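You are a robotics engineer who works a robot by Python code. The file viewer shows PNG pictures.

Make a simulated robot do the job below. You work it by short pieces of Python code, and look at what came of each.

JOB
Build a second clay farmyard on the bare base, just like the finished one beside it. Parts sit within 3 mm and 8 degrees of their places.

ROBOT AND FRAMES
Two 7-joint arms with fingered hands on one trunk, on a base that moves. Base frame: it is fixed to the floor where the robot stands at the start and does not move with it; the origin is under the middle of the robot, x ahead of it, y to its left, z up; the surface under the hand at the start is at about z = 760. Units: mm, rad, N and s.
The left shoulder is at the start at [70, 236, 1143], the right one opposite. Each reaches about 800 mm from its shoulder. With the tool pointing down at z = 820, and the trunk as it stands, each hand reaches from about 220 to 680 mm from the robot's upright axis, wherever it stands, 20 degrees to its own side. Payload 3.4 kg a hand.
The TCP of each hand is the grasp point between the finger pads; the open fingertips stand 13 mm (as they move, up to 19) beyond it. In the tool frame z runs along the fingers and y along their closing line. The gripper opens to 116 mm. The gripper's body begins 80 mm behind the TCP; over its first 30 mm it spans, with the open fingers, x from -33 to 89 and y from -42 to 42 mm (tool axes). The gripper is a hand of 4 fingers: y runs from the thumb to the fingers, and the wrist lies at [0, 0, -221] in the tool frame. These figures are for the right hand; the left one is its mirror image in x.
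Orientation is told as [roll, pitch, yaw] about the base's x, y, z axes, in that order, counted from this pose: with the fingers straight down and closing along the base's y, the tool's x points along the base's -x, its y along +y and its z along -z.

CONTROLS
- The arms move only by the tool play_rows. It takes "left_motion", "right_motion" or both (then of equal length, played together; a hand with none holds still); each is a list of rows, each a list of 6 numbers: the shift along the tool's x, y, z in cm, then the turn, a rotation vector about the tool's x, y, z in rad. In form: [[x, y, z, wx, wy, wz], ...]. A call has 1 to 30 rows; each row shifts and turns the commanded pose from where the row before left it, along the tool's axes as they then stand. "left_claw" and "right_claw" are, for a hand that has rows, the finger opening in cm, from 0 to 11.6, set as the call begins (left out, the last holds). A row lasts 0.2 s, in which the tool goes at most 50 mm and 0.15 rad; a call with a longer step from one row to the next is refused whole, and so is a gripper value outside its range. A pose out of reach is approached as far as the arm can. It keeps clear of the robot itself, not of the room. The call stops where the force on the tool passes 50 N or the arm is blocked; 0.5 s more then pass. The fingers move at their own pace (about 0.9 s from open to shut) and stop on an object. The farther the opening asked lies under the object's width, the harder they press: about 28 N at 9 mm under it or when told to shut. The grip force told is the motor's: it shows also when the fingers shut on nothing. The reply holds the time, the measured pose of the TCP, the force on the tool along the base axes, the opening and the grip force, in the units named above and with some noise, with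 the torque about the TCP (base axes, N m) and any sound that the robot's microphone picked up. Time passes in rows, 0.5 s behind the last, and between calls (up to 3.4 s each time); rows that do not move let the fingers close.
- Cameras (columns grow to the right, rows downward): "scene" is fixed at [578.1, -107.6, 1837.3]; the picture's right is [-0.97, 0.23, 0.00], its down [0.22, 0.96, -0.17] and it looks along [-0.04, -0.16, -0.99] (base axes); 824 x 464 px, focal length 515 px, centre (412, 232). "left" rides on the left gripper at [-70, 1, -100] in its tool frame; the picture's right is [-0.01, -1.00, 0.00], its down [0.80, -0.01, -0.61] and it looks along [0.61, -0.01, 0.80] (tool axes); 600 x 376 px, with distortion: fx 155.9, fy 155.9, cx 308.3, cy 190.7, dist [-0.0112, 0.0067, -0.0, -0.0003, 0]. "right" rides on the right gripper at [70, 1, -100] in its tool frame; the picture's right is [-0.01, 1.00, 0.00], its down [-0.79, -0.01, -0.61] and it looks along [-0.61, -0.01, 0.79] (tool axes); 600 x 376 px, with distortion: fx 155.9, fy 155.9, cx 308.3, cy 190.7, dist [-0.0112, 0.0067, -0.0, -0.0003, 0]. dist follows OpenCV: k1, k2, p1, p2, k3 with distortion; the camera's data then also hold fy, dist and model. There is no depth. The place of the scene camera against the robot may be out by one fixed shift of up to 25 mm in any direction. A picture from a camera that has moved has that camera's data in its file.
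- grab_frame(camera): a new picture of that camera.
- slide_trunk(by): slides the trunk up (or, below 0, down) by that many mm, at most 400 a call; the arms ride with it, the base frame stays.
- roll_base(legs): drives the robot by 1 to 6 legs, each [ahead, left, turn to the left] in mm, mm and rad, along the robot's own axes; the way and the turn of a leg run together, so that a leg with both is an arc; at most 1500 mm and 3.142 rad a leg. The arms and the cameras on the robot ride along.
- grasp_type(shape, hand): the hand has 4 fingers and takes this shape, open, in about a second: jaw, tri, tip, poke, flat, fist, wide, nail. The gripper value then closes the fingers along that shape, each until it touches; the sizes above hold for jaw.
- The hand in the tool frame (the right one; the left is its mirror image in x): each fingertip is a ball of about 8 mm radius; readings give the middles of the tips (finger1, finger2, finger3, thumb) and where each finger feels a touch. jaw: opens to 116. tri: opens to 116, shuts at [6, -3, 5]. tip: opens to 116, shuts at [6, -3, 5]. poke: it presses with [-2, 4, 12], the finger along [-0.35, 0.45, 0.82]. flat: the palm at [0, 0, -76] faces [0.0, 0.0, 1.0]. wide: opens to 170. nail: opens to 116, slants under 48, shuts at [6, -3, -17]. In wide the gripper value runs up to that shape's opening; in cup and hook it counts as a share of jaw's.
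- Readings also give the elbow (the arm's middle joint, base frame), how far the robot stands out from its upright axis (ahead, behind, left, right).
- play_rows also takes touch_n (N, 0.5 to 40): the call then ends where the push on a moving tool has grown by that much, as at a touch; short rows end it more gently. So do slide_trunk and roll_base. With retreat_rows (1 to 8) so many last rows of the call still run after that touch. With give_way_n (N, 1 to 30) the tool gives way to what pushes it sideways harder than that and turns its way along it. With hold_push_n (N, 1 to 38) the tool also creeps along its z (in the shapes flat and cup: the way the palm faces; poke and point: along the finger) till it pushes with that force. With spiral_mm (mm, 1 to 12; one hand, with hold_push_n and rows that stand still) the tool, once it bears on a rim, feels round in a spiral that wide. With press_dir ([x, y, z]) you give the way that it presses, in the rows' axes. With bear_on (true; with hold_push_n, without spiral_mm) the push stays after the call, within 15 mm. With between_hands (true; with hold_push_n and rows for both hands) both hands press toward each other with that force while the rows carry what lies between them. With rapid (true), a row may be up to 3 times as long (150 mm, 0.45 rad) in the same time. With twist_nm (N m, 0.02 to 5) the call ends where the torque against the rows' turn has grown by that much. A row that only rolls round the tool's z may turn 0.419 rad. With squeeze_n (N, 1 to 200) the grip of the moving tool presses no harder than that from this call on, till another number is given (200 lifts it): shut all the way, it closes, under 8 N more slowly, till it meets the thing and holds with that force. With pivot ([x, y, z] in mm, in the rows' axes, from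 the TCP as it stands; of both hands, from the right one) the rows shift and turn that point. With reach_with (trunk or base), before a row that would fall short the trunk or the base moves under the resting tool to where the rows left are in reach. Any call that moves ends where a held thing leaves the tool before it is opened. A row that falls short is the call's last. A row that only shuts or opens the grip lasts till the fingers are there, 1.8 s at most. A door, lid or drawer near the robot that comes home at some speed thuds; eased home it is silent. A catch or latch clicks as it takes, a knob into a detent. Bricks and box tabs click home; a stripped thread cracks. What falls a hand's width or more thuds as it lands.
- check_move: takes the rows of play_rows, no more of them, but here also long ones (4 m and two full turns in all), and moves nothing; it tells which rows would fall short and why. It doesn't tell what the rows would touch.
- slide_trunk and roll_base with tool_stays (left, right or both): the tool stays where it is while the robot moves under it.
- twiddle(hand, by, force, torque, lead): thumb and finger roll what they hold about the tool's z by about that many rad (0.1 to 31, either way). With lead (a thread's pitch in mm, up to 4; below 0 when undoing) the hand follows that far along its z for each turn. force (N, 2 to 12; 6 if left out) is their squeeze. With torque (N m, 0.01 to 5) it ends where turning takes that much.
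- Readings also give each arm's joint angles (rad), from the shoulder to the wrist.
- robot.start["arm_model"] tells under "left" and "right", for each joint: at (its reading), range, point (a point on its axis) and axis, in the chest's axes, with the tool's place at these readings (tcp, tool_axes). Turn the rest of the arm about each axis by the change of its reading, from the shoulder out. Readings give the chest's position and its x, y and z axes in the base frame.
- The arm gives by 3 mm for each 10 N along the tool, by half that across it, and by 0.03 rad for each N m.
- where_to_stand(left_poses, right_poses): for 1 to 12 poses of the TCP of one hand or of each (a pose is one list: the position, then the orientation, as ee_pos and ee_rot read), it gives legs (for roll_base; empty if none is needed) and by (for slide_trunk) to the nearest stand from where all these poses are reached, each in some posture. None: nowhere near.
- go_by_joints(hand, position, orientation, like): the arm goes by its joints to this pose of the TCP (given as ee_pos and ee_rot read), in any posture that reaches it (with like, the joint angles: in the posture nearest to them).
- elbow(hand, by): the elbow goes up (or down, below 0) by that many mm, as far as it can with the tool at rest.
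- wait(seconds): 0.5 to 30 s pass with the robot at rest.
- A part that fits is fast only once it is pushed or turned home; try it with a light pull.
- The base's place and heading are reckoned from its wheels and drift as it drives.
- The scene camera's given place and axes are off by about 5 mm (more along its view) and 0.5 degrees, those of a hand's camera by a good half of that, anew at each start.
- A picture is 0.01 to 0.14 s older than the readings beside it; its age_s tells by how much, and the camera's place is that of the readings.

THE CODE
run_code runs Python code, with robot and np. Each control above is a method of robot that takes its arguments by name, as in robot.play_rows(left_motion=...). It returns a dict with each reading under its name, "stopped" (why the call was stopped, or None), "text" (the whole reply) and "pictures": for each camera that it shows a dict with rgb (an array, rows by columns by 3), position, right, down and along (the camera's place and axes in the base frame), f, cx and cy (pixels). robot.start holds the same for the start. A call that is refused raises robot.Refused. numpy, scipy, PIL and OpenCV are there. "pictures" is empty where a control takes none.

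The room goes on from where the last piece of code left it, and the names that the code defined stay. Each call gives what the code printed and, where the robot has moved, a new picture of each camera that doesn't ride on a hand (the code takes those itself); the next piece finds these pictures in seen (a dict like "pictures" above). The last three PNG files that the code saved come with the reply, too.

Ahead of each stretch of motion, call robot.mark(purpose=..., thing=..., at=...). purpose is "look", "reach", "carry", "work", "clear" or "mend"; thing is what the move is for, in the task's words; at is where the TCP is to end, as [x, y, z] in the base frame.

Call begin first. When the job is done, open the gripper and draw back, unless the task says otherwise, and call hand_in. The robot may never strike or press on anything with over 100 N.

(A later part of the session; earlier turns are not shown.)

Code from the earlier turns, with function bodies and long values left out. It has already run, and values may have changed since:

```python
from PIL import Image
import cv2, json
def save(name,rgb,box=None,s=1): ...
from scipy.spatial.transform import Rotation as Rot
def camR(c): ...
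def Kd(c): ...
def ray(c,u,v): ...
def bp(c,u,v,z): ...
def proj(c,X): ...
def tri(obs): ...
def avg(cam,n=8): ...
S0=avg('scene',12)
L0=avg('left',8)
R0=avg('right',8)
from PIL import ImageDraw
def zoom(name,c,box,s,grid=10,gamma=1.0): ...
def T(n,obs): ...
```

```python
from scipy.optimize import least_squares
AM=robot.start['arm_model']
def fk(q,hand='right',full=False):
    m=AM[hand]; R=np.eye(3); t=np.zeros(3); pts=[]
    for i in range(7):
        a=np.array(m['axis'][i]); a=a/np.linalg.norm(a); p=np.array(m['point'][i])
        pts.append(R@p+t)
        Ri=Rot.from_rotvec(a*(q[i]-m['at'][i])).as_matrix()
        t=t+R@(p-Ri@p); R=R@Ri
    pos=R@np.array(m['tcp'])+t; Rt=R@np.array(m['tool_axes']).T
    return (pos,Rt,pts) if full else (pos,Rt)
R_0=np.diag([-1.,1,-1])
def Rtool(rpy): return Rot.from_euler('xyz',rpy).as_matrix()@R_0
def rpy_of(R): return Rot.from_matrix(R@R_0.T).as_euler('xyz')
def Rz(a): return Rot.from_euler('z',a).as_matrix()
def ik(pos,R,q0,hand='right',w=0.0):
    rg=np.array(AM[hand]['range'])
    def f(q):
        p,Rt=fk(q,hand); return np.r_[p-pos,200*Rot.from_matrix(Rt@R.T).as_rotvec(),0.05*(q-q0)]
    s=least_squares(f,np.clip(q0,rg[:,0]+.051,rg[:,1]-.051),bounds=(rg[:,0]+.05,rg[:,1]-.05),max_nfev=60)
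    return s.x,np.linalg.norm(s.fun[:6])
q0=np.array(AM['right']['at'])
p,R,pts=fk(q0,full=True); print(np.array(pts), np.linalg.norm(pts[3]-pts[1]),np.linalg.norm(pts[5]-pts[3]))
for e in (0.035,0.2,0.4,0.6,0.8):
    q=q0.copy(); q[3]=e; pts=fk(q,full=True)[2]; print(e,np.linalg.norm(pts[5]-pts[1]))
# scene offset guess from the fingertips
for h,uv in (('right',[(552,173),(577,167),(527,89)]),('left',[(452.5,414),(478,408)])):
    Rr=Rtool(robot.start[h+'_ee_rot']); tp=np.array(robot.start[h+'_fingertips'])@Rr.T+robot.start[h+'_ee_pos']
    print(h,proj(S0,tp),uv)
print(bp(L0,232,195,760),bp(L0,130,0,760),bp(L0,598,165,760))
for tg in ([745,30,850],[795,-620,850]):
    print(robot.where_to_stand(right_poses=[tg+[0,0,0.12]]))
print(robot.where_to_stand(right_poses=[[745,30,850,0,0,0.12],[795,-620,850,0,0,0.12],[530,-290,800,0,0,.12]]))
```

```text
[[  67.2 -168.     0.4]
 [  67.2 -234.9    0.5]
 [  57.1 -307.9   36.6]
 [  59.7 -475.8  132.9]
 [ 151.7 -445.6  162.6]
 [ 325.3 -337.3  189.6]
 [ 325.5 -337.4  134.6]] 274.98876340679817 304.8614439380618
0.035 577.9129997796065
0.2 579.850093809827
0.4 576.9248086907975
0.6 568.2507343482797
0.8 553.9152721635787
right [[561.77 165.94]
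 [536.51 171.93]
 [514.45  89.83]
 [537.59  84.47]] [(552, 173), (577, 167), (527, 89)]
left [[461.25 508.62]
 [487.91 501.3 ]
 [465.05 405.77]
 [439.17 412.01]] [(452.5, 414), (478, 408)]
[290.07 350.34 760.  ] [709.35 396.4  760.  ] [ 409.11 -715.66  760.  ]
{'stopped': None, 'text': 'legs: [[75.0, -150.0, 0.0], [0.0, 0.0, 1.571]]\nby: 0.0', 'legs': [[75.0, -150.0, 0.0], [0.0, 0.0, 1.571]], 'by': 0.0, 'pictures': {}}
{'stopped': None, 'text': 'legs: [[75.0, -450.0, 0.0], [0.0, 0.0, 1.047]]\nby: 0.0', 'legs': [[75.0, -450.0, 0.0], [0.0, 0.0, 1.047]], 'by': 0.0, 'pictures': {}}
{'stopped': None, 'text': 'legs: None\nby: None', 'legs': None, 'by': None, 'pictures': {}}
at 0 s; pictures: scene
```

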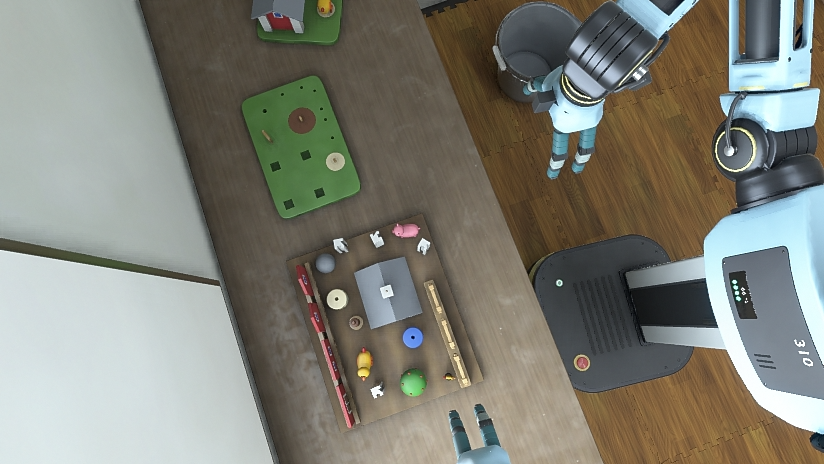

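```python
def adj(c,dp,dr):
    c2=dict(c); M=camR(c)@Rot.from_rotvec(dr).as_matrix().T
    c2['right'],c2['down'],c2['along']=M; c2['position']=np.array(c['position'])+dp; return c2
OB=[[('S',581,362),('R',412,34)],[('S',558.5,282),('R',356.5,35)],[('S',498,57),('R',185,33)],
[('S',483,380),('R',426,160),('L',332,138)],[('S',386.3,290.3),('R',355,206.5),('L',469,65)],[('S',412.2,337),('L',397.5,84.3)],
[('S',336,298.5),('R',346.5,221)],[('S',421.7,312),('R',371,186),('L',407.5,100)],[('S',404,256.3),('R',336.5,188),('L',464,95.5)],
[('S',353.5,272),('L',500,20.5)],[('S',370.5,329),('L',426.5,29.5)],[('S',377.5,262.3),('R',335.5,209.5),('L',497,61.5)],[('S',395,320.3),('L',425,69)],
[('S',412.7,382),('L',356.5,70.5)],[('S',262,130.5),('R',256.7,242)],[('S',305,154.7),('R',269,218.3)],[('S',319,192.3),('R',289.3,216)],
[('S',275,165.8),('R',273.3,229)],[('S',288.3,203.7),('R',293.3,227)],[('S',299,278.5),('R',335,242.5)],[('S',311.5,317),('R',355,241)]]
tips=[]
for h,idx,uv in (('right',1,(552,173)),('right',0,(577,167)),('right',2,(527,89)),('left',3,(452.5,414)),('left',2,(478,408))):
    Rr=Rtool(robot.start[h+'_ee_rot']); tips.append((np.array(robot.start[h+'_fingertips'][idx])@Rr.T+robot.start[h+'_ee_pos'],uv))
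def cams(x): return dict(S=adj(S0,x[0:3],x[3:6]),L=adj(L0,x[6:9],x[9:12]),R=adj(R0,x[12:15],x[15:18]))
def f(x):
    C=cams(x); r=[]
    for o in OB: r+=list(np.ravel(tri([(C[k],u,v) for k,u,v in o])[1])/0.6)
    for X,uv in tips: r+=list((proj(C['S'],X)[0]-uv)/1.2)
    r+=list(x[0:3]/15)+list(x[3:6]/.009)+list(x[6:9]/3)+list(x[9:12]/.006)+list(x[12:15]/3)+list(x[15:18]/.006)
    return np.array(r)
s=least_squares(f,np.zeros(18),x_scale=np.tile([1,1,1,.002,.002,.002],3),loss='soft_l1'); print(s.x[:3],s.x[3:6]*1e3,s.x[6:9],s.x[9:12]*1e3,s.x[12:15],s.x[15:]*1e3,s.cost)
C=cams(s.x); Sx=s.x[:6].copy(); S1=C['S']
for o in OB: X,e=tri([(C[k],u,v) for k,u,v in o]); print(o[0],X,np.round(np.abs(e).max(),1))
print('edge',bp(S1,420,10,760),bp(S1,600,460,760),bp(C['R'],20,157,760),bp(C['R'],598,76,760))
print('base top',[bp(S1,u,v,262) for u,v in [(560,251),(630,234),(590,392),(660,378),(533,285)]])
print('bin',[bp(S1,u,v,330) for u,v in [(495,45),(540,2),(540,85)]],[bp(S1,u,v,0) for u,v in [(497,80),(530,102)]])
TG=dict(door=bp(S1,343,405,820),win2=bp(S1,327,358,820),g1=bp(S1,299,278.5,850),tree=bp(S1,264,110.5,780),dowel=bp(S1,271,141.5,780),s3=bp(S1,275,165.8,780),fenceend=bp(S1,291,90,780),pig=bp(S1,406,230,790),fence3=bp(S1,459,369,800),post4=bp(S1,376,391,840),crown=bp(S1,412.7,382,790))
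print(TG)
```

```text
[ 16.63 -10.78  -5.97] [ 5.02 -1.69  0.88] [0.8  1.53 0.92] [-0.92 -1.01  3.92] [-1.9   1.69 -0.08] [-0.23  1.11  2.24] 26.668711662803553
('S', 581, 362) [127.24 129.07 227.72] 0.0
('S', 558.5, 282) [ 127.82 -119.15  227.45] 0.1
('S', 498, 57) [ 112.9  -903.13  196.03] 0.1
('S', 483, 380) [483.76  35.71 756.4 ] 0.6
('S', 386.3, 290.3) [ 632.11 -180.2   814.05] 1.9
('S', 412.2, 337) [603.73 -79.65 789.79] 0.1
('S', 336, 298.5) [ 736.42 -188.16  784.28] 0.1
('S', 421.7, 312) [ 574.29 -122.75  768.95] 0.3
('S', 404, 256.3) [ 583.53 -242.13  768.23] 0.3
('S', 353.5, 272) [ 692.78 -234.87  765.02] 0.0
('S', 370.5, 329) [ 683.33 -113.43  765.84] 0.2
('S', 377.5, 262.3) [ 640.52 -239.84  807.54] 5.3
('S', 395, 320.3) [ 628.77 -119.18  796.63] 0.6
('S', 412.7, 382) [623.46   5.26 784.26] 0.6
('S', 262, 130.5) [ 808.52 -552.29  829.71] 0.0
('S', 305, 154.7) [ 742.38 -505.82  761.79] 0.4
('S', 319, 192.3) [ 729.55 -418.92  761.1 ] 0.2
('S', 275, 165.8) [ 809.85 -496.61  762.81] 0.0
('S', 288.3, 203.7) [ 797.62 -407.85  762.52] 0.2
('S', 299, 278.5) [ 789.22 -237.42  847.07] 0.1
('S', 311.5, 317) [ 780.1  -160.89  847.22] 0.1
edge [ 422.56 -783.46  760.  ] [298.11 235.64 760.  ] [  465.62 -1204.43   760.  ] [281.71 313.79 760.  ]
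base top [array([ 108.05, -209.8 ,  262.  ]), array([-116.7 , -211.96,  262.  ]), array([135.36, 212.23, 262.  ]), array([-76.98, 220.54, 262.  ]), array([ 216.12, -128.08,  262.  ])]
bin [array([ 151.26, -880.32,  330.  ]), array([ -25.63, -990.98,  330.  ]), array([  48.96, -719.38,  330.  ])] [array([  82.31, -907.72,    0.  ]), array([ -16.36, -794.38,    0.  ])]
{'door': array([759.17,  12.28, 820.  ]), 'win2': array([771.33, -79.2 , 820.  ]), 'g1': array([ 788.59, -236.9 ,  850.  ]), 'tree': array([ 806.83, -617.17,  780.  ]), 'dowel': array([ 804.85, -545.21,  780.  ]), 's3': array([ 806.39, -490.53,  780.  ]), 'fenceend': array([ 741.35, -650.08,  780.  ]), 'pig': array([ 567.66, -292.16,  790.  ]), 'fence3': array([528.89,  -0.05, 800.  ]), 'post4': array([691.11,  -0.92, 840.  ]), 'crown': array([622.39,   4.63, 790.  ])}
at 0 s; pictures: none, as the robot has not moved
```

```python
def test(stand,h,dz,tg,yaws=(0.12,)):
    out=[]
    ch=np.array([stand[0],stand[1],1143.6+dz])+Rz(h)@[3,0,0]
    for n,p in tg.items():
        pl=Rz(-h)@(np.array(p)-ch)
        best=None
        for qs in ([1.2,1.5,0,1.0,0,1.5,0],[1.5,1.9,1.2,1.0,-1.5,1.5,0],[0.3,2.0,0.2,1.5,-.9,1.7,0],[1.5,1.2,1.5,1,1.5,1.5,0]):
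            q,e=ik(pl,Rz(-h)@Rtool([0,0,yaws[0]]),np.array(qs,float))
            if best is None or e<best[1]-.3: best=(q,e)
        sh=np.array([67.2,-234.9,0]); d=np.linalg.norm(pl+[0,0,221]-sh)
        print('  ',n,round(d),best[0],round(best[1],1))
tg=dict(door=[759,12,835],g1=[789,-237,845],tree=[807,-617,830],s3=[806,-490,835],fenceend=[741,-650,810],pig=[568,-292,785],fence3=[529,0,795],vane=[765,-452,925])
for h,dist in ((1.69,278),(1.52,297)):
    sy=-385; sx=291+(312-sy)*.119-dist/0.993
    print(h,sx,sy); test((sx,sy),h,-80,tg)
print([bp(C['L'],u,v,0) for u,v in [(130,175),(168,230),(90,50),(35,50)]])
```

```text
1.69 93.9832819738167 -385
   door 532 [ 2.15  0.7   2.12  1.02 -2.52 -1.15 -1.37] 0.0
   g1 473 [1.74 0.82 1.56 1.44 1.44 1.47 0.89] 0.0
   tree 589 [1.65 2.18 1.3  0.2  1.79 1.55 0.76] 6.3
   s3 528 [2.08 1.52 1.12 1.06 1.52 1.53 0.56] 0.0
   fenceend 557 [1.8  2.01 1.28 0.76 1.69 1.55 0.38] 0.0
   pig 256 [1.58 0.39 1.8  2.43 1.74 1.41 0.3 ] 0.0
   fence3 359 [-0.26  2.44 -0.58  2.01 -0.72  0.62  2.95] 0.0
   vane 483 [2.13 1.26 0.96 1.38 1.42 1.67 0.45] 0.0
1.52 74.84934441087614 -385
   door 560 [ 1.86  0.57  2.14  0.72 -2.3  -1.32 -1.29] 0.0
   g1 484 [1.82 0.62 1.65 1.36 1.32 1.39 1.02] 0.0
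   tree 573 [1.82 1.79 1.21 0.51 1.7  1.58 0.68] 0.0
   s3 519 [1.84 1.25 1.47 1.12 1.42 1.47 0.61] 0.0
   fenceend 537 [2.07 1.67 1.12 0.97 1.58 1.51 0.34] 0.0
   pig 264 [1.84 0.15 1.84 2.4  1.61 1.16 0.44] 0.0
   fence3 395 [-0.52  2.52 -0.27  1.85 -0.61  0.67  2.89] 0.0
   vane 476 [2.07 0.97 1.19 1.42 1.29 1.57 0.53] 0.0
[array([-115.48, 1654.23,    0.  ]), array([-869.24, 1727.21,    0.  ]), array([ 691.98, 1304.12,    0.  ]), array([ 673.53, 1584.12,    0.  ])]
at 0 s; pictures: none, as the robot has not moved
```

```python
th=1.62; ch=np.array([86.,-408.])
tw=(Rz(-th/2)[:2,:2]@ch)*(th/2)/np.sin(th/2)
# clearance along the arc
for t in np.linspace(0,1,11):
    a=th*t; p=(Rz(a/2)[:2,:2]@tw)*t*(np.sin(a/2)/(a/2) if a else 1)
    d=(291+(312-p[1])*.119-p[0])*.993; b=a-.119
    print(round(t,1),p,round(d-(143*(abs(np.cos(b))+abs(np.sin(b)))+120)))
robot.mark(purpose='reach',thing='stand beside the parts tray and the bare base',at=[412,-62,1109])
r=robot.roll_base(legs=[[float(tw[0]),float(tw[1]),th]])
print(r['text'])
R1=avg('right',6)
save('r.png',R1['rgb'],None,2)
```

```text
0.0 [-0. -0.] 47
0.1 [-23.2  -40.39] 85
0.2 [-39.57 -84.  ] 86
0.3 [ -48.7  -129.68] 85
0.4 [ -50.34 -176.23] 81
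0.5 [ -44.45 -222.43] 75
0.6 [ -31.19 -267.09] 67
0.7 [ -10.9  -309.01] 56
0.8 [  15.89 -347.12] 44
0.9 [  48.47 -380.41] 31
1.0 [  86. -408.] 16
time: 4.5
left_ee_pos: [-52.3, 137.6, 1065.4]
left_ee_rot: [0.001, 0.001, 1.645]
left_ft_force: [-0.2, 0.1, 0.5]
left_torque: [-0.03, 0.0, 0.0]
left_finger_gap: 116.1
left_grip_force: 0.0
left_shape: jaw
left_fingertips: [[-19.8, 66.5, 4.6], [19.0, 66.0, 5.4], [19.2, -66.1, 5.4], [-19.3, -66.2, 5.4]]
left_joint angles: [1.693, 0.297, -1.272, 1.127, -1.607, 1.923, -0.73]
left_elbow: [-227.7, -88.4, 1184.2]
right_ee_pos: [397.5, -48.4, 1108.7]
right_ee_rot: [0.003, 0.001, 1.646]
right_ft_force: [0.9, -0.1, 0.2]
right_torque: [0.02, 0.0, -0.01]
right_finger_gap: 115.9
right_grip_force: 0.0
right_shape: jaw
right_fingertips: [[19.1, 65.2, 4.5], [-19.4, 65.4, 5.3], [-18.0, -66.1, 4.1], [18.7, -66.8, 4.8]]
right_joint angles: [0.265, 2.046, 0.178, 2.107, -0.934, 1.698, 2.129]
right_elbow: [553.5, -307.7, 1277.9]
trunk travel left (down, up): [-650.0, 290.0]
robot x, y, heading: [86.2, -404.8, 1.647]
stands out: [646.0, 263.0, 363.0, 555.0]
chest position: [87.0, -401.3, 1142.1]
chest axes: [[-0.0756, 0.9971, -0.0027], [-0.9971, -0.0756, 0.0009], [0.0007, 0.0028, 1.0]]
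cut short: leg 1
at 4 s; pictures: scene, r.png
```

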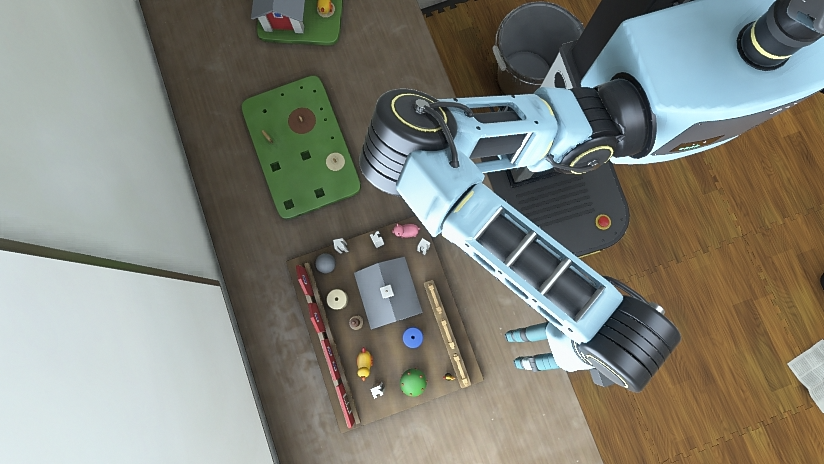

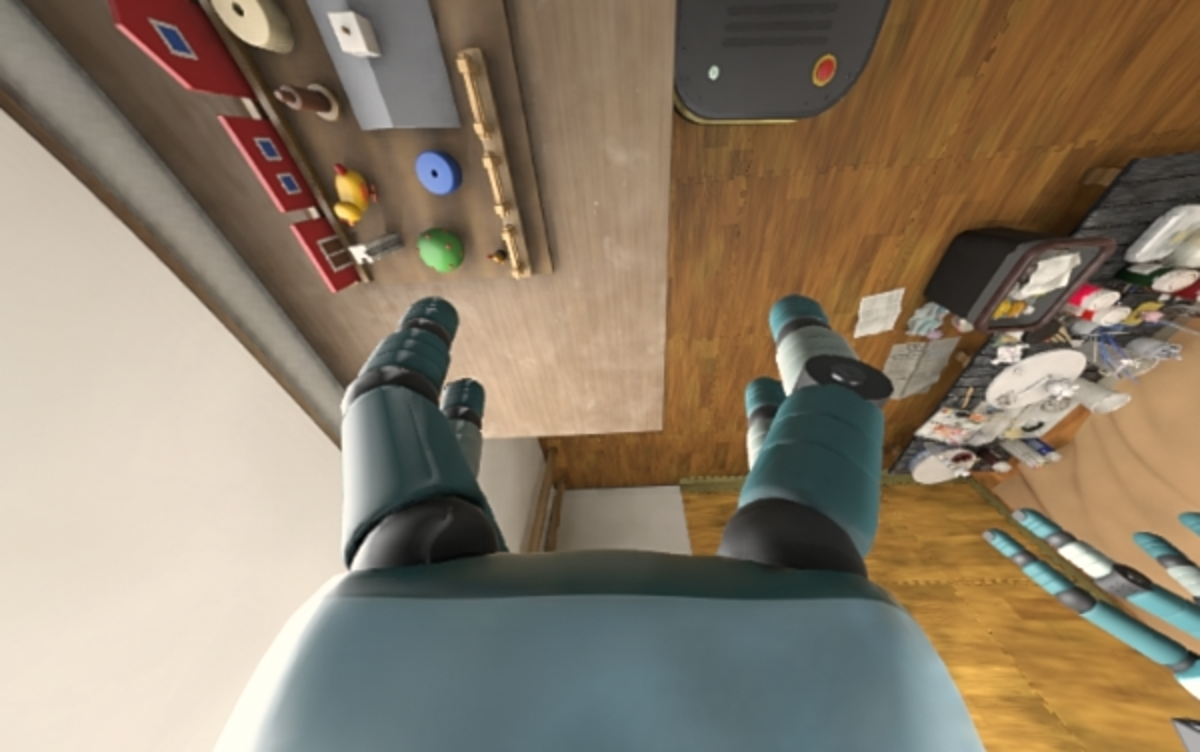

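```python
print(r['stopped'], {k:v for k,v in r.items() if k not in robot.start})
from scipy.spatial.transform import Slerp
import pickle
ST={'r':r}
def pose_of(r): return np.array(r['right_ee_pos'],float),Rtool(r['right_ee_rot'])
def shot(n=6,cam='right'):
    rs=[robot.grab_frame(camera=cam) for i in range(n)]
    ps=[x['pictures'][cam] for x in rs]
    c=dict(ps[-1]); c['img']=np.mean([p['rgb'].astype(np.float32) for p in ps],0); c['rgb']=np.clip(c['img']+.5,0,255).astype(np.uint8)
    for k in ['position','right','down','along']: c[k]=np.mean([p[k] for p in ps],0)
    if 'right_ee_pos' in rs[0]:
        c['tcp']=np.mean([x['right_ee_pos'] for x in rs],0); c['R']=Rot.from_matrix([Rtool(x['right_ee_rot']) for x in rs]).mean().as_matrix()
        c['spread']=np.std([x['right_ee_pos'] for x in rs],0)
    return c
x=robot.grab_frame(camera='right'); print(x.keys(), x['text'])
x=robot.grab_frame(camera='right'); print(x['text'], x['pictures']['right']['position'])
def rows_from(p,R,poses):
    rows=[]
    for p2,R2 in poses:
        rows.append([float(v) for v in np.r_[R.T@(p2-p)/10,Rot.from_matrix(R.T@R2).as_rotvec()]]); p,R=p2,R2
    return rows
def path(p,R,wps,step=38,astep=.13,rad=35,nmin=2,ease=True):
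    "poses along a polyline with rounded corners; wps: list of (pos,R)"
    Ps=[np.array(p,float)]+[np.array(w[0],float) for w in wps]; Rs=[R]+[w[1] for w in wps]
    n=len(Ps)-1; D=[]
    sl=[Slerp([0,1],Rot.from_matrix([Rs[i],Rs[i+1]])) for i in range(n)]
    def at(i,t): return Ps[i]+(Ps[i+1]-Ps[i])*t, sl[i](min(max(t,0),1)).as_matrix()
    Ln=[max(np.linalg.norm(Ps[i+1]-Ps[i]),1e-6) for i in range(n)]
    rr=rad if hasattr(rad,'__len__') else [rad]*n
    cut=[0]+[min(rr[i],Ln[i]*.5,Ln[i+1]*.5) for i in range(n-1)]+[0]
    for i in range(n):
        t0,t1=cut[i]/Ln[i],1-cut[i+1]/Ln[i]
        for t in np.linspace(t0,t1,60): D.append(at(i,t))
        if i<n-1 and cut[i+1]>1e-3:
            a=at(i,t1); b=at(i+1,cut[i+1]/Ln[i+1]); s2=Slerp([0,1],Rot.from_matrix([a[1],b[1]]))
            for t in np.linspace(0,1,20)[1:-1]: D.append(((1-t)**2*a[0]+2*t*(1-t)*Ps[i+1]+t*t*b[0],s2(t).as_matrix()))
    PP=np.array([d[0] for d in D]); RR=Rot.from_matrix([d[1] for d in D])
    ds=np.maximum(np.linalg.norm(np.diff(PP,axis=0),axis=1)/step,(RR[:-1].inv()*RR[1:]).magnitude()/astep)+1e-9
    s=np.r_[0,np.cumsum(ds)]
    N=max(nmin,int(np.ceil(s[-1]+(1.7 if ease else 0))))
    w=np.ones(N)
    if ease and N>=4: w[0]=.5; w[-1]=.3; w[-2]=.65
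    if s[-1]/w.sum()>1.0: 
        N+=1; w=np.r_[w[:1],1,w[1:]]
    u=np.minimum(np.cumsum(w)/w.sum()*s[-1],s[-1]); S=Slerp(s,RR)
    return [(np.array([np.interp(a,s,PP[:,k]) for k in range(3)]),S(a).as_matrix()) for a in u]
def Ry(a): return Rot.from_euler('y',a).as_matrix()
def Rdown(yaw,tilt=0): # tilt>0: the fingers lean toward the camera side (tool +x)
    return Rtool([0,0,yaw])@Ry(tilt)
CAMOFF=np.array([70,1,-100.])
def cam_pose(cp,yaw,tilt): R=Rdown(yaw,tilt); return np.array(cp,float)-R@CAMOFF,R
W=[cam_pose([660,-255,1050],1.68,.12),cam_pose([745,-590,1020],1.8,.15),cam_pose([705,-815,1085],2.1,.35),cam_pose([625,-915,1010],2.1,.55)]
p,R=pose_of(ST['r'])
for w in W: print(w[0],rpy_of(w[1]),np.linalg.norm(w[0]-221*w[1][:,2]-[316,-315,1143]))
for i in range(1,5):
    print(robot.check_move(right_motion=rows_from(p,R,W[:i]))['text'])
```

```text
None {'cut short': 'leg 1'}
dict_keys(['stopped', 'text', 'taken', 'pictures']) taken
taken [ 400.5 -118.3 1207.7]
[ 654.72 -197.71  942.34] [-0.    0.12  1.68] 365.7308681108285
[ 733.64 -536.92  910.66] [0.   0.15 1.8 ] 452.1223190449759
[ 689.98 -787.33  967.06] [0.   0.35 2.1 ] 528.4820937852274
[ 622.12 -908.1   888.16] [0.   0.55 2.1 ] 556.105171012552
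every row is in reach
right fingertips at the last pose, as now bent (base frame): [[592.0, -225.0, 941.0], [588.0, -188.0, 936.0], [719.0, -174.0, 936.0], [723.0, -211.0, 941.0]]
right hand would fall short: row 2 (row 2: joint 2 at its end (1 is at the shoulder); short by 258.0 mm and 0.087 rad; another posture of the arm reaches the last pose; with reach_with the robot looks for a place from which the rows are in reach)
right fingertips at the last pose, as now bent (base frame): [[674.0, -572.0, 909.0], [666.0, -535.0, 904.0], [794.0, -506.0, 904.0], [803.0, -542.0, 910.0]]
right hand would fall short: row 2, 3 (row 2: joint 2 at its end (1 is at the shoulder); short by 258.0 mm and 0.087 rad; another posture of the arm reaches the last pose; with reach_with the robot looks for a place from which the rows are in reach)
right fingertips at the last pose, as now bent (base frame): [[643.0, -839.0, 969.0], [625.0, -808.0, 956.0], [739.0, -741.0, 957.0], [757.0, -772.0, 970.0]]
right hand would fall short: row 2, 3, 4 (row 2: joint 2 at its end (1 is at the shoulder); short by 258.0 mm and 0.087 rad; another posture of the arm reaches the last pose; with reach_with the robot looks for a place from which the rows are in reach)
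right fingertips at the last pose, as now bent (base frame): [[575.0, -959.0, 894.0], [559.0, -931.0, 874.0], [673.0, -864.0, 875.0], [689.0, -892.0, 894.0]]
at 4 s; pictures: scene
```

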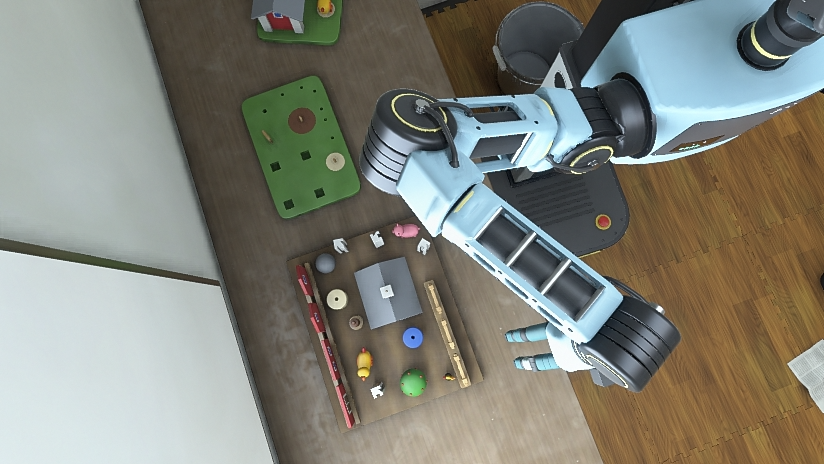

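```python
def short(t): return '\n'.join(l for l in t.split('\n') if 'fingertips' not in l)
ps=path(p,R,W[:2]); print(len(ps)); print(short(robot.check_move(right_motion=rows_from(p,R,ps))['text']))
ps=path(p,R,W[:4],step=48); print(len(ps)); print(short(robot.check_move(right_motion=rows_from(p,R,ps))['text']))
CH=np.array(r['chest position']); CA=np.array(r['chest axes']).T
def tochest(p,R): return CA.T@(np.array(p)-CH),CA.T@R
def jac(q):
    p0,R0_=fk(q); J=np.zeros((6,7))
    for i in range(7):
        d=q.copy(); d[i]+=1e-5; p1,R1_=fk(d); J[:3,i]=(p1-p0)/1e-5; J[3:,i]=200*Rot.from_matrix(R1_@R0_.T).as_rotvec()/1e-5
    return J
RG=np.array(AM['right']['range'])
def track(q,poses,verbose=True):
    q=np.array(q,float); out=[]
    for pp,RR in poses:
        pl,Rl=tochest(pp,RR)
        for it in range(40):
            a,b=fk(q); e=np.r_[pl-a,200*Rot.from_matrix(Rl@b.T).as_rotvec()]
            if np.linalg.norm(e)<.2: break
            e=e*min(1,8/np.linalg.norm(e)); J=jac(q); q=q+J.T@np.linalg.solve(J@J.T+25*np.eye(6),e)
        out.append(q.copy())
        if verbose: print(np.round(pp),q,round(np.linalg.norm(e),1),'LIM' if np.any((q<RG[:,0])|(q>RG[:,1])) else '')
    return out
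qn=np.array(r['right_joint angles'])
print(CA@fk(qn)[0]+CH,p)
_=track(qn,ps)
```

```text
20
right hand would fall short: row 13, 14, 15, 16, 17, 18, 19, 20 (row 13: joint 2 at its end (1 is at the shoulder); short by 35.0 mm and 0.017 rad; another posture of the arm reaches the last pose; with reach_with the robot looks for a place from which the rows are in reach)
25
right hand would fall short: row 10, 11, 12, 13, 14, 15, 16, 17, 18, 19, 20, 21, 22, 23, 24, 25 (row 10: joint 2 at its end (1 is at the shoulder); short by 18.0 mm and 0.0 rad; another posture of the arm reaches the last pose; with reach_with the robot looks for a place from which the rows are in reach)
[ 398.67  -50.41 1108.62] [ 397.5  -48.4 1108.7]
[ 415.  -59. 1097.] [ 0.39  1.97  0.05  2.14 -0.99  1.75  2.11] 0.0 
[ 451.  -79. 1074.] [ 0.74  1.99 -0.35  2.19 -1.06  1.75  2.  ] 0.0 
[ 486. -100. 1051.] [ 0.88  2.13 -0.62  2.21 -1.08  1.66  1.83] 0.1 
[ 522. -120. 1028.] [ 0.95  2.23 -0.81  2.21 -1.13  1.6   1.67] 0.1 
[ 557. -141. 1006.] [ 0.98  2.31 -0.97  2.18 -1.18  1.54  1.52] 0.1 
[ 592. -162.  983.] [ 0.99  2.35 -1.11  2.13 -1.23  1.48  1.39] 0.1 
[ 628. -182.  960.] [ 1.    2.36 -1.23  2.05 -1.28  1.43  1.26] 0.1 
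[ 656. -214.  942.] [ 1.02  2.41 -1.34  2.   -1.31  1.37  1.13] 0.1 
[ 669. -258.  937.] [ 1.05  2.52 -1.44  2.01 -1.33  1.34  1.  ] 0.1 
[ 679. -304.  932.] [ 1.08  2.62 -1.52  2.   -1.35  1.32  0.86] 0.1 LIM
[ 690. -349.  928.] [ 1.11  2.7  -1.6   1.96 -1.37  1.3   0.71] 0.1 LIM
[ 701. -395.  924.] [ 1.15  2.77 -1.67  1.91 -1.38  1.29  0.56] 0.1 LIM
[ 711. -441.  920.] [ 1.18  2.82 -1.72  1.82 -1.4   1.28  0.41] 0.1 LIM
[ 722. -486.  915.] [ 1.21  2.85 -1.77  1.71 -1.41  1.27  0.26] 0.1 LIM
[ 730. -532.  913.] [ 1.25  2.87 -1.81  1.6  -1.42  1.26  0.1 ] 0.1 LIM
[ 726. -578.  920.] [ 1.26  2.93 -1.82  1.53 -1.43  1.26 -0.06] 0.1 LIM
[ 719. -623.  930.] [ 1.26  2.99 -1.83  1.48 -1.45  1.25 -0.22] 0.0 LIM
[ 711. -668.  940.] [ 1.27  3.03 -1.84  1.4  -1.46  1.23 -0.38] 0.0 LIM
[ 703. -714.  950.] [ 1.29  3.06 -1.83  1.3  -1.47  1.21 -0.56] 0.0 LIM
[ 695. -759.  960.] [ 1.32  3.07 -1.83  1.17 -1.47  1.19 -0.75] 0.0 LIM
[ 681. -803.  956.] [ 1.36  3.09 -1.84  1.06 -1.49  1.14 -0.89] 0.1 LIM
[ 661. -839.  933.] [ 1.42  3.13 -1.86  1.01 -1.53  1.04 -0.96] 0.1 LIM
[ 641. -874.  910.] [ 1.49  3.15 -1.88  0.93 -1.56  0.94 -1.05] 0.0 LIM
[ 628. -897.  895.] [ 1.54  3.16 -1.88  0.85 -1.56  0.87 -1.12] 0.2 LIM
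[ 622. -908.  888.] [ 1.56  3.15 -1.88  0.8  -1.56  0.84 -1.16] 0.1 LIM
at 4 s; pictures: scene
```

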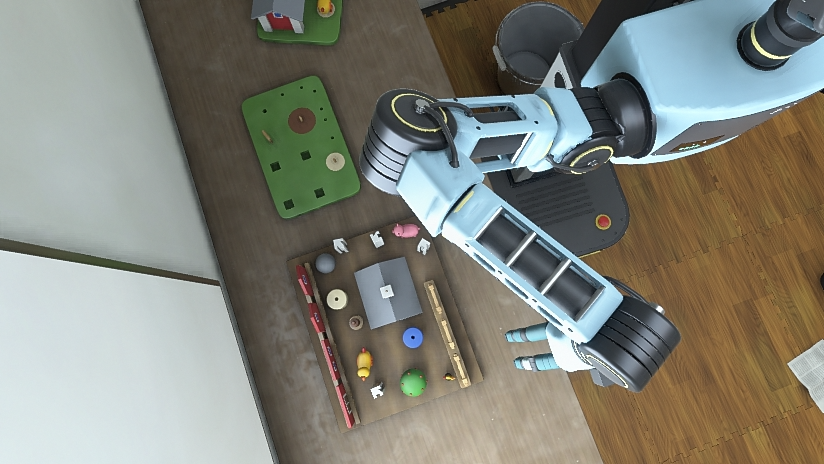

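```python
pl,Rl=tochest(*W[0])
for g in ([1.57,.3,1.57,2.0,1.57,1.57,2.0],[1.9,.3,1.3,2.0,1.3,1.57,-1.0],[1.3,.3,1.8,2.0,1.8,1.57,-1]):
    qB,e=ik(pl,Rl,np.array(g)); print(qB,e,CA@fk(qB,full=True)[2][3]+CH)
qB,e=ik(pl,Rl,np.array([1.65,.3,1.57,2.0,1.57,1.57,-1.0]));print(qB,e)
seq=W[1:]+[(np.array(a,float),Rdown(.12)) for a in ([640,-290,835],[740,-500,840],[545,-252,835],[800,-410,840],[759,12,835],[770,-450,840],[529,0,795],[741,-650,810],[568,-292,785],[807,-617,830])]
q=qB; cur=W[0]
for w in seq:
    qs=np.array(track(q,path(*cur,[w]),False)); q=qs[-1]; cur=w
    print(np.round(w[0]),q,'margin',np.round(np.minimum(qs-RG[:,0],RG[:,1]-qs).min(0),2))
# joint-space line from the present posture
for t in np.linspace(0,1,9):
    a,b,pts=fk(qn+(qB-qn)*t,full=True); print(round(t,2),CA@a+CH,(CA@b)[:,2],CA@pts[3]+CH)
```

```text
[ 2.02  0.19  1.68  1.98  1.11  1.17 -0.51] 0.0003773751682045503 [ 378.18  -72.66 1252.97]
[ 1.62  0.18  1.52  1.98  1.42  1.52 -0.62] 0.001025406533629574 [ 373.3   -47.91 1155.31]
[ 1.39  0.2   1.44  1.98  1.57  1.72 -0.63] 8.97634550298941e-06 [ 378.5   -52.22 1099.19]
[ 1.56  0.18  1.5   1.98  1.46  1.57 -0.63] 7.839443356946646e-06
[ 734. -537.  911.] [ 1.55  1.25  1.62  1.56  1.55  1.39 -1.39] margin [1.41 0.63 0.95 0.51 1.31 0.45 1.61]
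[ 690. -787.  967.] [ 1.5   1.97  1.56  1.06  1.7   1.32 -1.92] margin [1.42 0.6  0.95 0.96 1.16 0.62 1.08]
[ 622. -908.  888.] [ 1.68  2.34  1.62  0.8   1.82  0.94 -2.12] margin [1.29 0.23 0.95 0.76 1.05 0.73 0.88]
[ 640. -290.  835.] [1.85 0.52 1.85 2.11 1.57 1.09 0.5 ] margin [1.12 0.33 0.72 0.4  1.04 0.9  0.89]
[ 740. -500.  840.] [1.77 1.31 1.68 1.46 1.48 1.27 0.35] margin [1.12 0.98 0.74 0.43 1.3  0.73 2.53]
[ 545. -252.  835.] [1.94 0.2  1.98 2.44 1.7  0.99 0.49] margin [1.02 0.6  0.59 0.07 1.17 0.74 2.51]
[ 800. -410.  840.] [1.75 1.2  1.75 1.27 1.4  1.26 0.66] margin [1.04 0.67 0.62 0.11 1.19 0.75 2.34]
[759.  12. 835.] [1.55 0.64 1.96 0.75 1.3  1.31 1.74] margin [1.21 1.   0.61 0.72 1.47 0.7  1.26]
[ 770. -450.  840.] [1.79 1.23 1.7  1.39 1.43 1.25 0.5 ] margin [1.18 0.98 0.62 0.83 1.43 0.72 1.34]
[529.   0. 795.] [ 1.82 -0.12  2.21  1.81  1.44  0.93  1.53] margin [1.1  0.28 0.36 0.49 1.33 0.77 1.47]
[ 741. -650.  810.] [1.69 1.91 1.86 0.83 1.32 1.25 0.4 ] margin [1.1  0.3  0.36 0.35 1.19 0.76 1.54]
[ 568. -292.  785.] [1.87 0.5  2.07 2.31 1.83 0.92 0.27] margin [1.1  0.75 0.49 0.2  1.03 0.77 2.67]
[ 807. -617.  830.] [1.8  2.15 1.89 0.12 1.07 1.38 0.85] margin [1.12 0.41 0.52 0.09 1.06 0.62 2.15]
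0.0 [ 398.67  -50.41 1108.62] [-0. -0. -1.] [ 556.8  -304.98 1274.73]
0.12 [ 318.11  -84.78 1188.43] [-0.45  0.08 -0.89] [ 579.03 -303.06 1221.72]
0.25 [ 284.61 -167.35 1277.42] [-0.77 -0.01 -0.63] [ 587.81 -284.3  1169.95]
0.38 [ 309.59 -283.53 1333.14] [-0.89 -0.24 -0.39] [ 582.58 -250.54 1125.95]
0.5 [ 385.7  -396.72 1325.53] [-0.79 -0.53 -0.3 ] [ 563.45 -205.91 1095.22]
0.62 [ 489.07 -463.1  1251.1 ] [-0.56 -0.73 -0.39] [ 531.22 -156.37 1081.43]
0.75 [ 587.11 -450.8  1134.69] [-0.28 -0.73 -0.62] [ 487.38 -108.94 1085.79]
0.88 [ 648.99 -354.46 1018.23] [-0.07 -0.51 -0.86] [ 434.11  -70.72 1106.76]
1.0 [ 654.68 -197.73  942.35] [ 0.01 -0.12 -0.99] [ 374.15  -47.78 1140.08]
at 4 s; pictures: none, as the robot has not moved
```

```python
robot.mark(purpose='look',thing='parts tray, on the way to the finished farmyard',at=[float(v) for v in W[0][0]])
try:
    r=robot.go_by_joints(hand='right',position=[float(v) for v in W[0][0]],orientation=[float(v) for v in rpy_of(W[0][1])],like=[float(v) for v in qB])
    ST['r']=r; print(r['text'])
    V={}
    V['tray']=shot(8); save('r.png',V['tray']['rgb'],None,2.5)
except robot.Refused as e: print('refused',e)
```

```text
time: 9.9
left_ee_pos: [-52.0, 137.3, 1065.7]
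left_ee_rot: [0.001, 0.001, 1.645]
left_ft_force: [0.0, -0.7, -0.5]
left_torque: [-0.01, 0.01, 0.0]
left_finger_gap: 116.1
left_grip_force: 0.0
left_shape: jaw
left_fingertips: [[-19.8, 66.5, 4.6], [19.0, 66.0, 5.4], [19.2, -66.1, 5.4], [-19.3, -66.2, 5.4]]
left_joint angles: [1.693, 0.298, -1.272, 1.133, -1.607, 1.923, -0.726]
left_elbow: [-227.0, -91.0, 1183.7]
right_ee_pos: [654.3, -196.7, 942.5]
right_ee_rot: [-0.001, 0.122, 1.684]
right_ft_force: [-0.6, -0.7, -0.1]
right_torque: [-0.01, 0.02, 0.02]
right_finger_gap: 116.0
right_grip_force: 0.1
right_shape: jaw
right_fingertips: [[19.1, 65.2, 4.5], [-19.4, 65.4, 5.3], [-18.0, -66.1, 4.1], [18.7, -66.8, 4.8]]
right_joint angles: [1.567, 0.185, 1.508, 1.983, 1.454, 1.557, -0.637]
right_elbow: [374.2, -49.0, 1145.1]
trunk travel left (down, up): [-650.0, 290.0]
robot x, y, heading: [86.1, -404.7, 1.647]
stands out: [646.0, 263.0, 363.0, 661.0]
chest position: [86.1, -402.3, 1145.8]
chest axes: [[-0.0754, 0.9971, -0.0028], [-0.9972, -0.0754, 0.001], [0.0008, 0.0029, 1.0]]
at 10 s; pictures: scene, r.png
```

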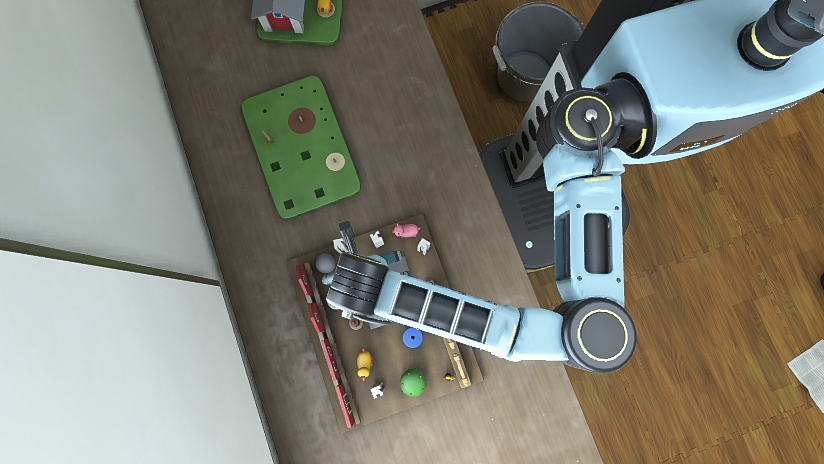

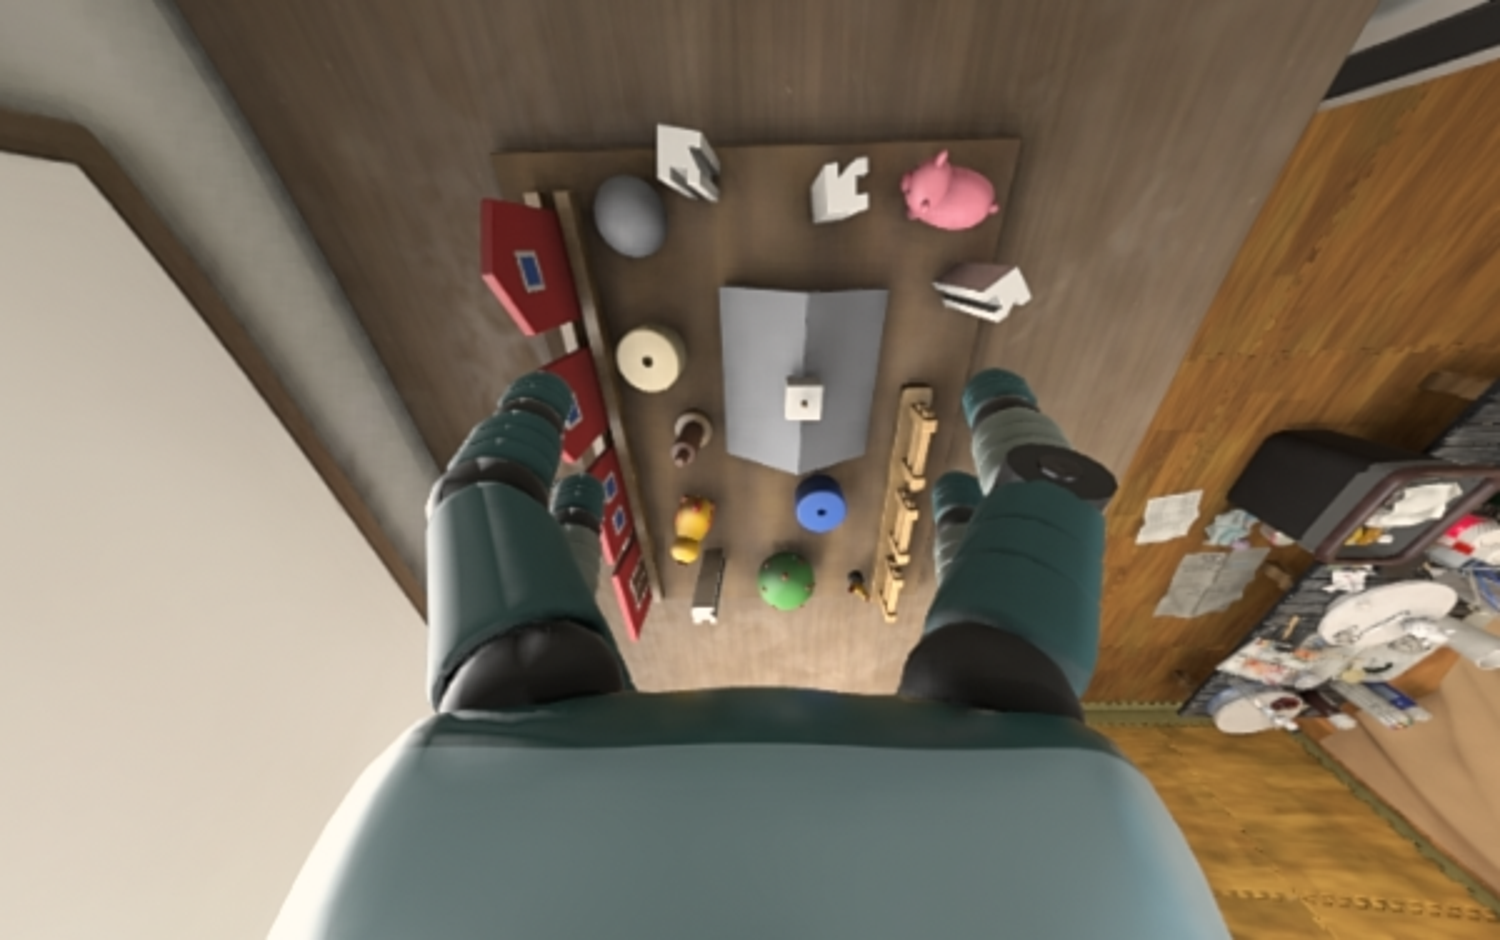

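```python
LOG=[]
def brief(r):
    s='t %.1f pos %s rot %s F %s T %s gap %.1f grip %.1f q %s'%(r['time'],r['right_ee_pos'],r['right_ee_rot'],r['right_ft_force'],r['right_torque'],r['right_finger_gap'],r['right_grip_force'],np.array(r['right_joint angles']))
    ex={k:v for k,v in r.items() if k not in robot.start and not k.startswith('left')}
    print(s, 'STOPPED '+str(r['stopped']) if r['stopped'] else '', ex if ex else '')
CMD=[W[0][0].copy(),W[0][1].copy()]
def play(poses,check=True,**kw):
    global CMD
    rows=rows_from(CMD[0],CMD[1],poses)
    if check:
        t=short(robot.check_move(right_motion=rows)['text'])
        if 'every row is in reach' not in t: print('CHECK:',t); raise RuntimeError('not in reach')
    r=robot.play_rows(right_motion=rows,**kw); ST['r']=r; LOG.append({k:v for k,v in r.items() if k!='pictures'})
    CMD=[poses[-1][0].copy(),poses[-1][1].copy()]
    p,R=pose_of(r); brief(r); print('   err',p-CMD[0],1e3*Rot.from_matrix(R@CMD[1].T).as_rotvec())
    return r
def move(wps,step=38,astep=.13,rad=35,nmin=2,ease=True,**kw):
    return play(path(CMD[0],CMD[1],wps,step,astep,rad,nmin,ease),**kw)
def mark(purpose,thing,at): robot.mark(purpose=purpose,thing=thing,at=[float(v) for v in at])
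mark('look','bare base, on the way to the finished farmyard',W[1][0])
move([W[1]]); V['base']=shot(8); save('r.png',V['base']['rgb'],None,2.5)
```

```text
t 12.6 pos [733.0, -537.1, 911.4] rot [-0.002, 0.146, 1.795] F [-0.1, -0.1, 0.0] T [0.03, 0.01, 0.04] gap 116.0 grip 0.0 q [ 1.61  1.25  1.57  1.56  1.54  1.38 -1.39]  {"right joints allow a turn about the tool's z of": [4.363, -1.571]}
   err [-0.64 -0.18  0.74] [ 4.34 -1.03 -4.71]
at 13 s; pictures: scene, r.png
```

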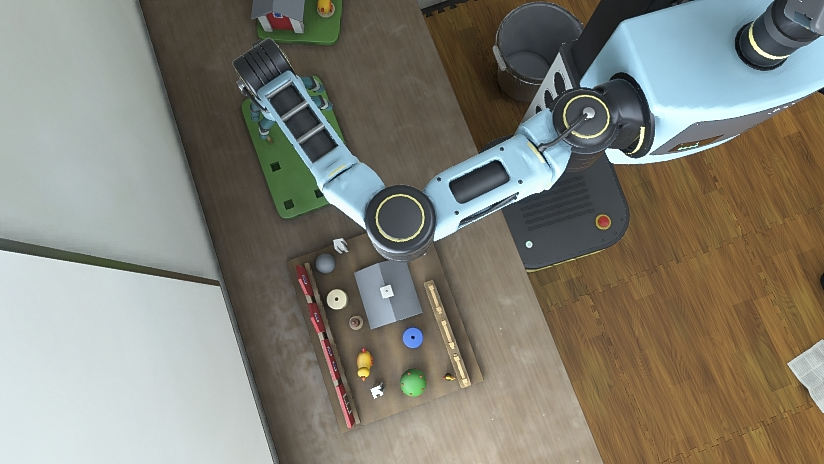

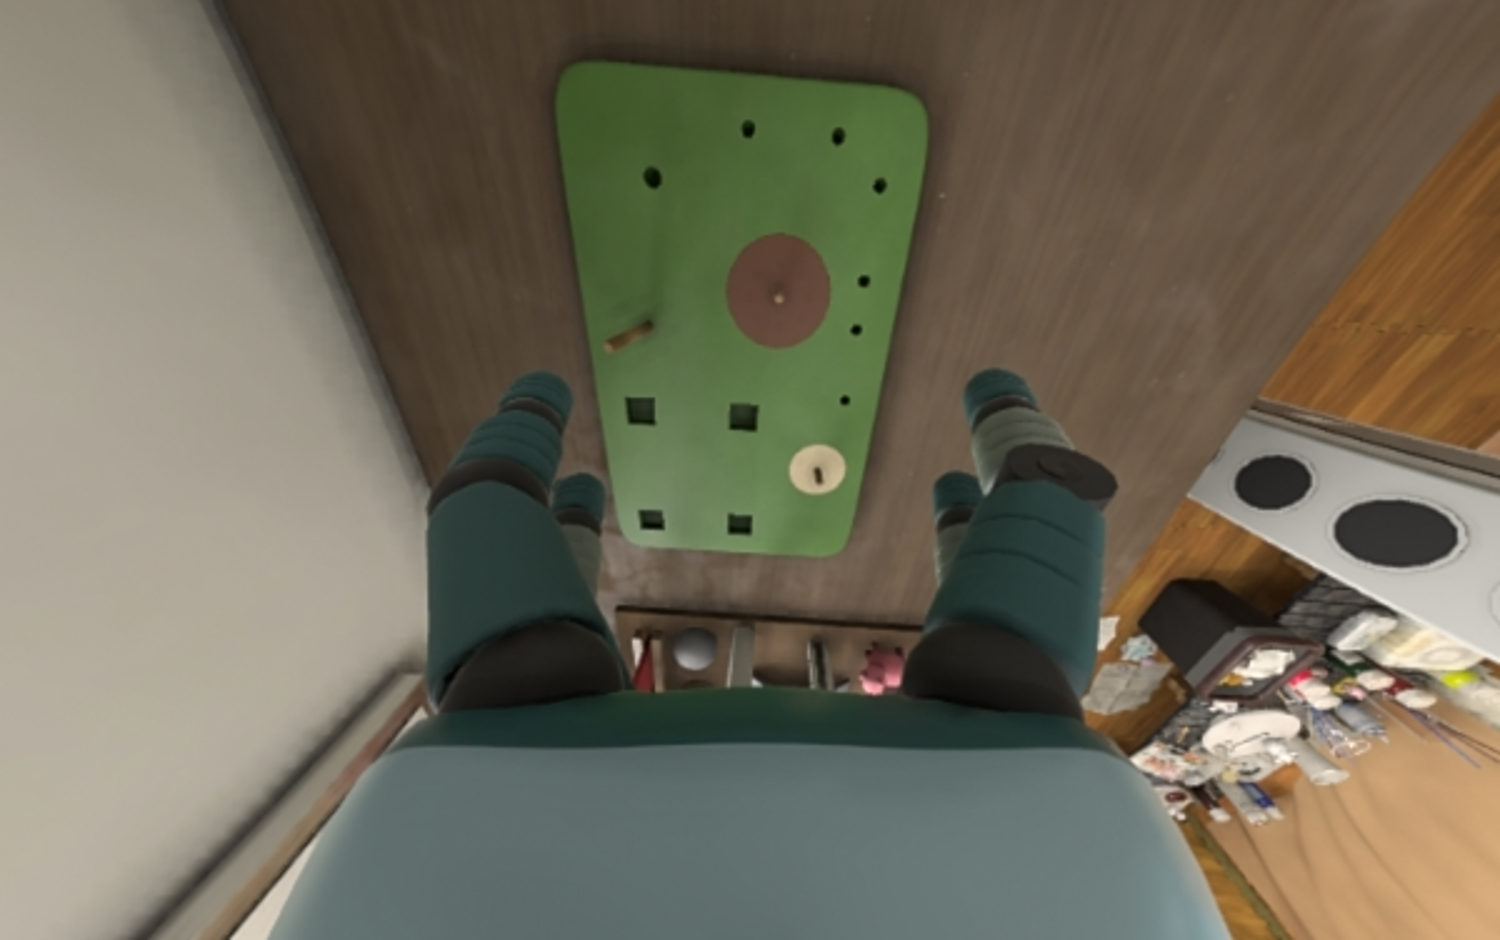

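```python
for z in (880,900,920,940,960): print(z,bp(C['R'],159,245,z),bp(C['R'],120,221,z-50))
print([bp(S1,u,v,778) for u,v in [(257,40),(337,42),(267,31),(298,32.5)]])
W[2]=cam_pose([700,-815,1095],2.1,.35); print(W[2][0])
mark('look','finished farmyard',W[2][0])
move([W[2]]); V['m1']=shot(8); save('r.png',V['m1']['rgb'],None,2.5)
```

```text
880 [ 750.8  -880.57  880.  ] [  677.35 -1013.59   830.  ]
900 [ 720.76 -847.43  900.  ] [ 655.17 -977.79  850.  ]
920 [ 690.71 -814.3   920.  ] [ 633. -942.  870.]
940 [ 660.66 -781.16  940.  ] [ 610.83 -906.2   890.  ]
960 [ 630.61 -748.03  960.  ] [ 588.65 -870.41  910.  ]
[array([ 792.69, -783.3 ,  778.  ]), array([ 621.5 , -738.69,  778.  ]), array([ 767.27, -799.51,  778.  ]), array([ 701.04, -780.44,  778.  ])]
[ 684.98 -787.33  977.06]
t 15.4 pos [683.3, -785.7, 977.7] rot [0.001, 0.35, 2.101] F [-0.2, 0.4, 0.2] T [0.01, -0.02, 0.01] gap 116.0 grip 0.0 q [ 1.5   1.96  1.52  1.09  1.72  1.35 -1.94]  {"right joints allow a turn about the tool's z of": [4.887, -1.047]}
   err [-1.68  1.63  0.64] [-0.47  0.81  0.66]
at 15 s; pictures: scene, r.png
```

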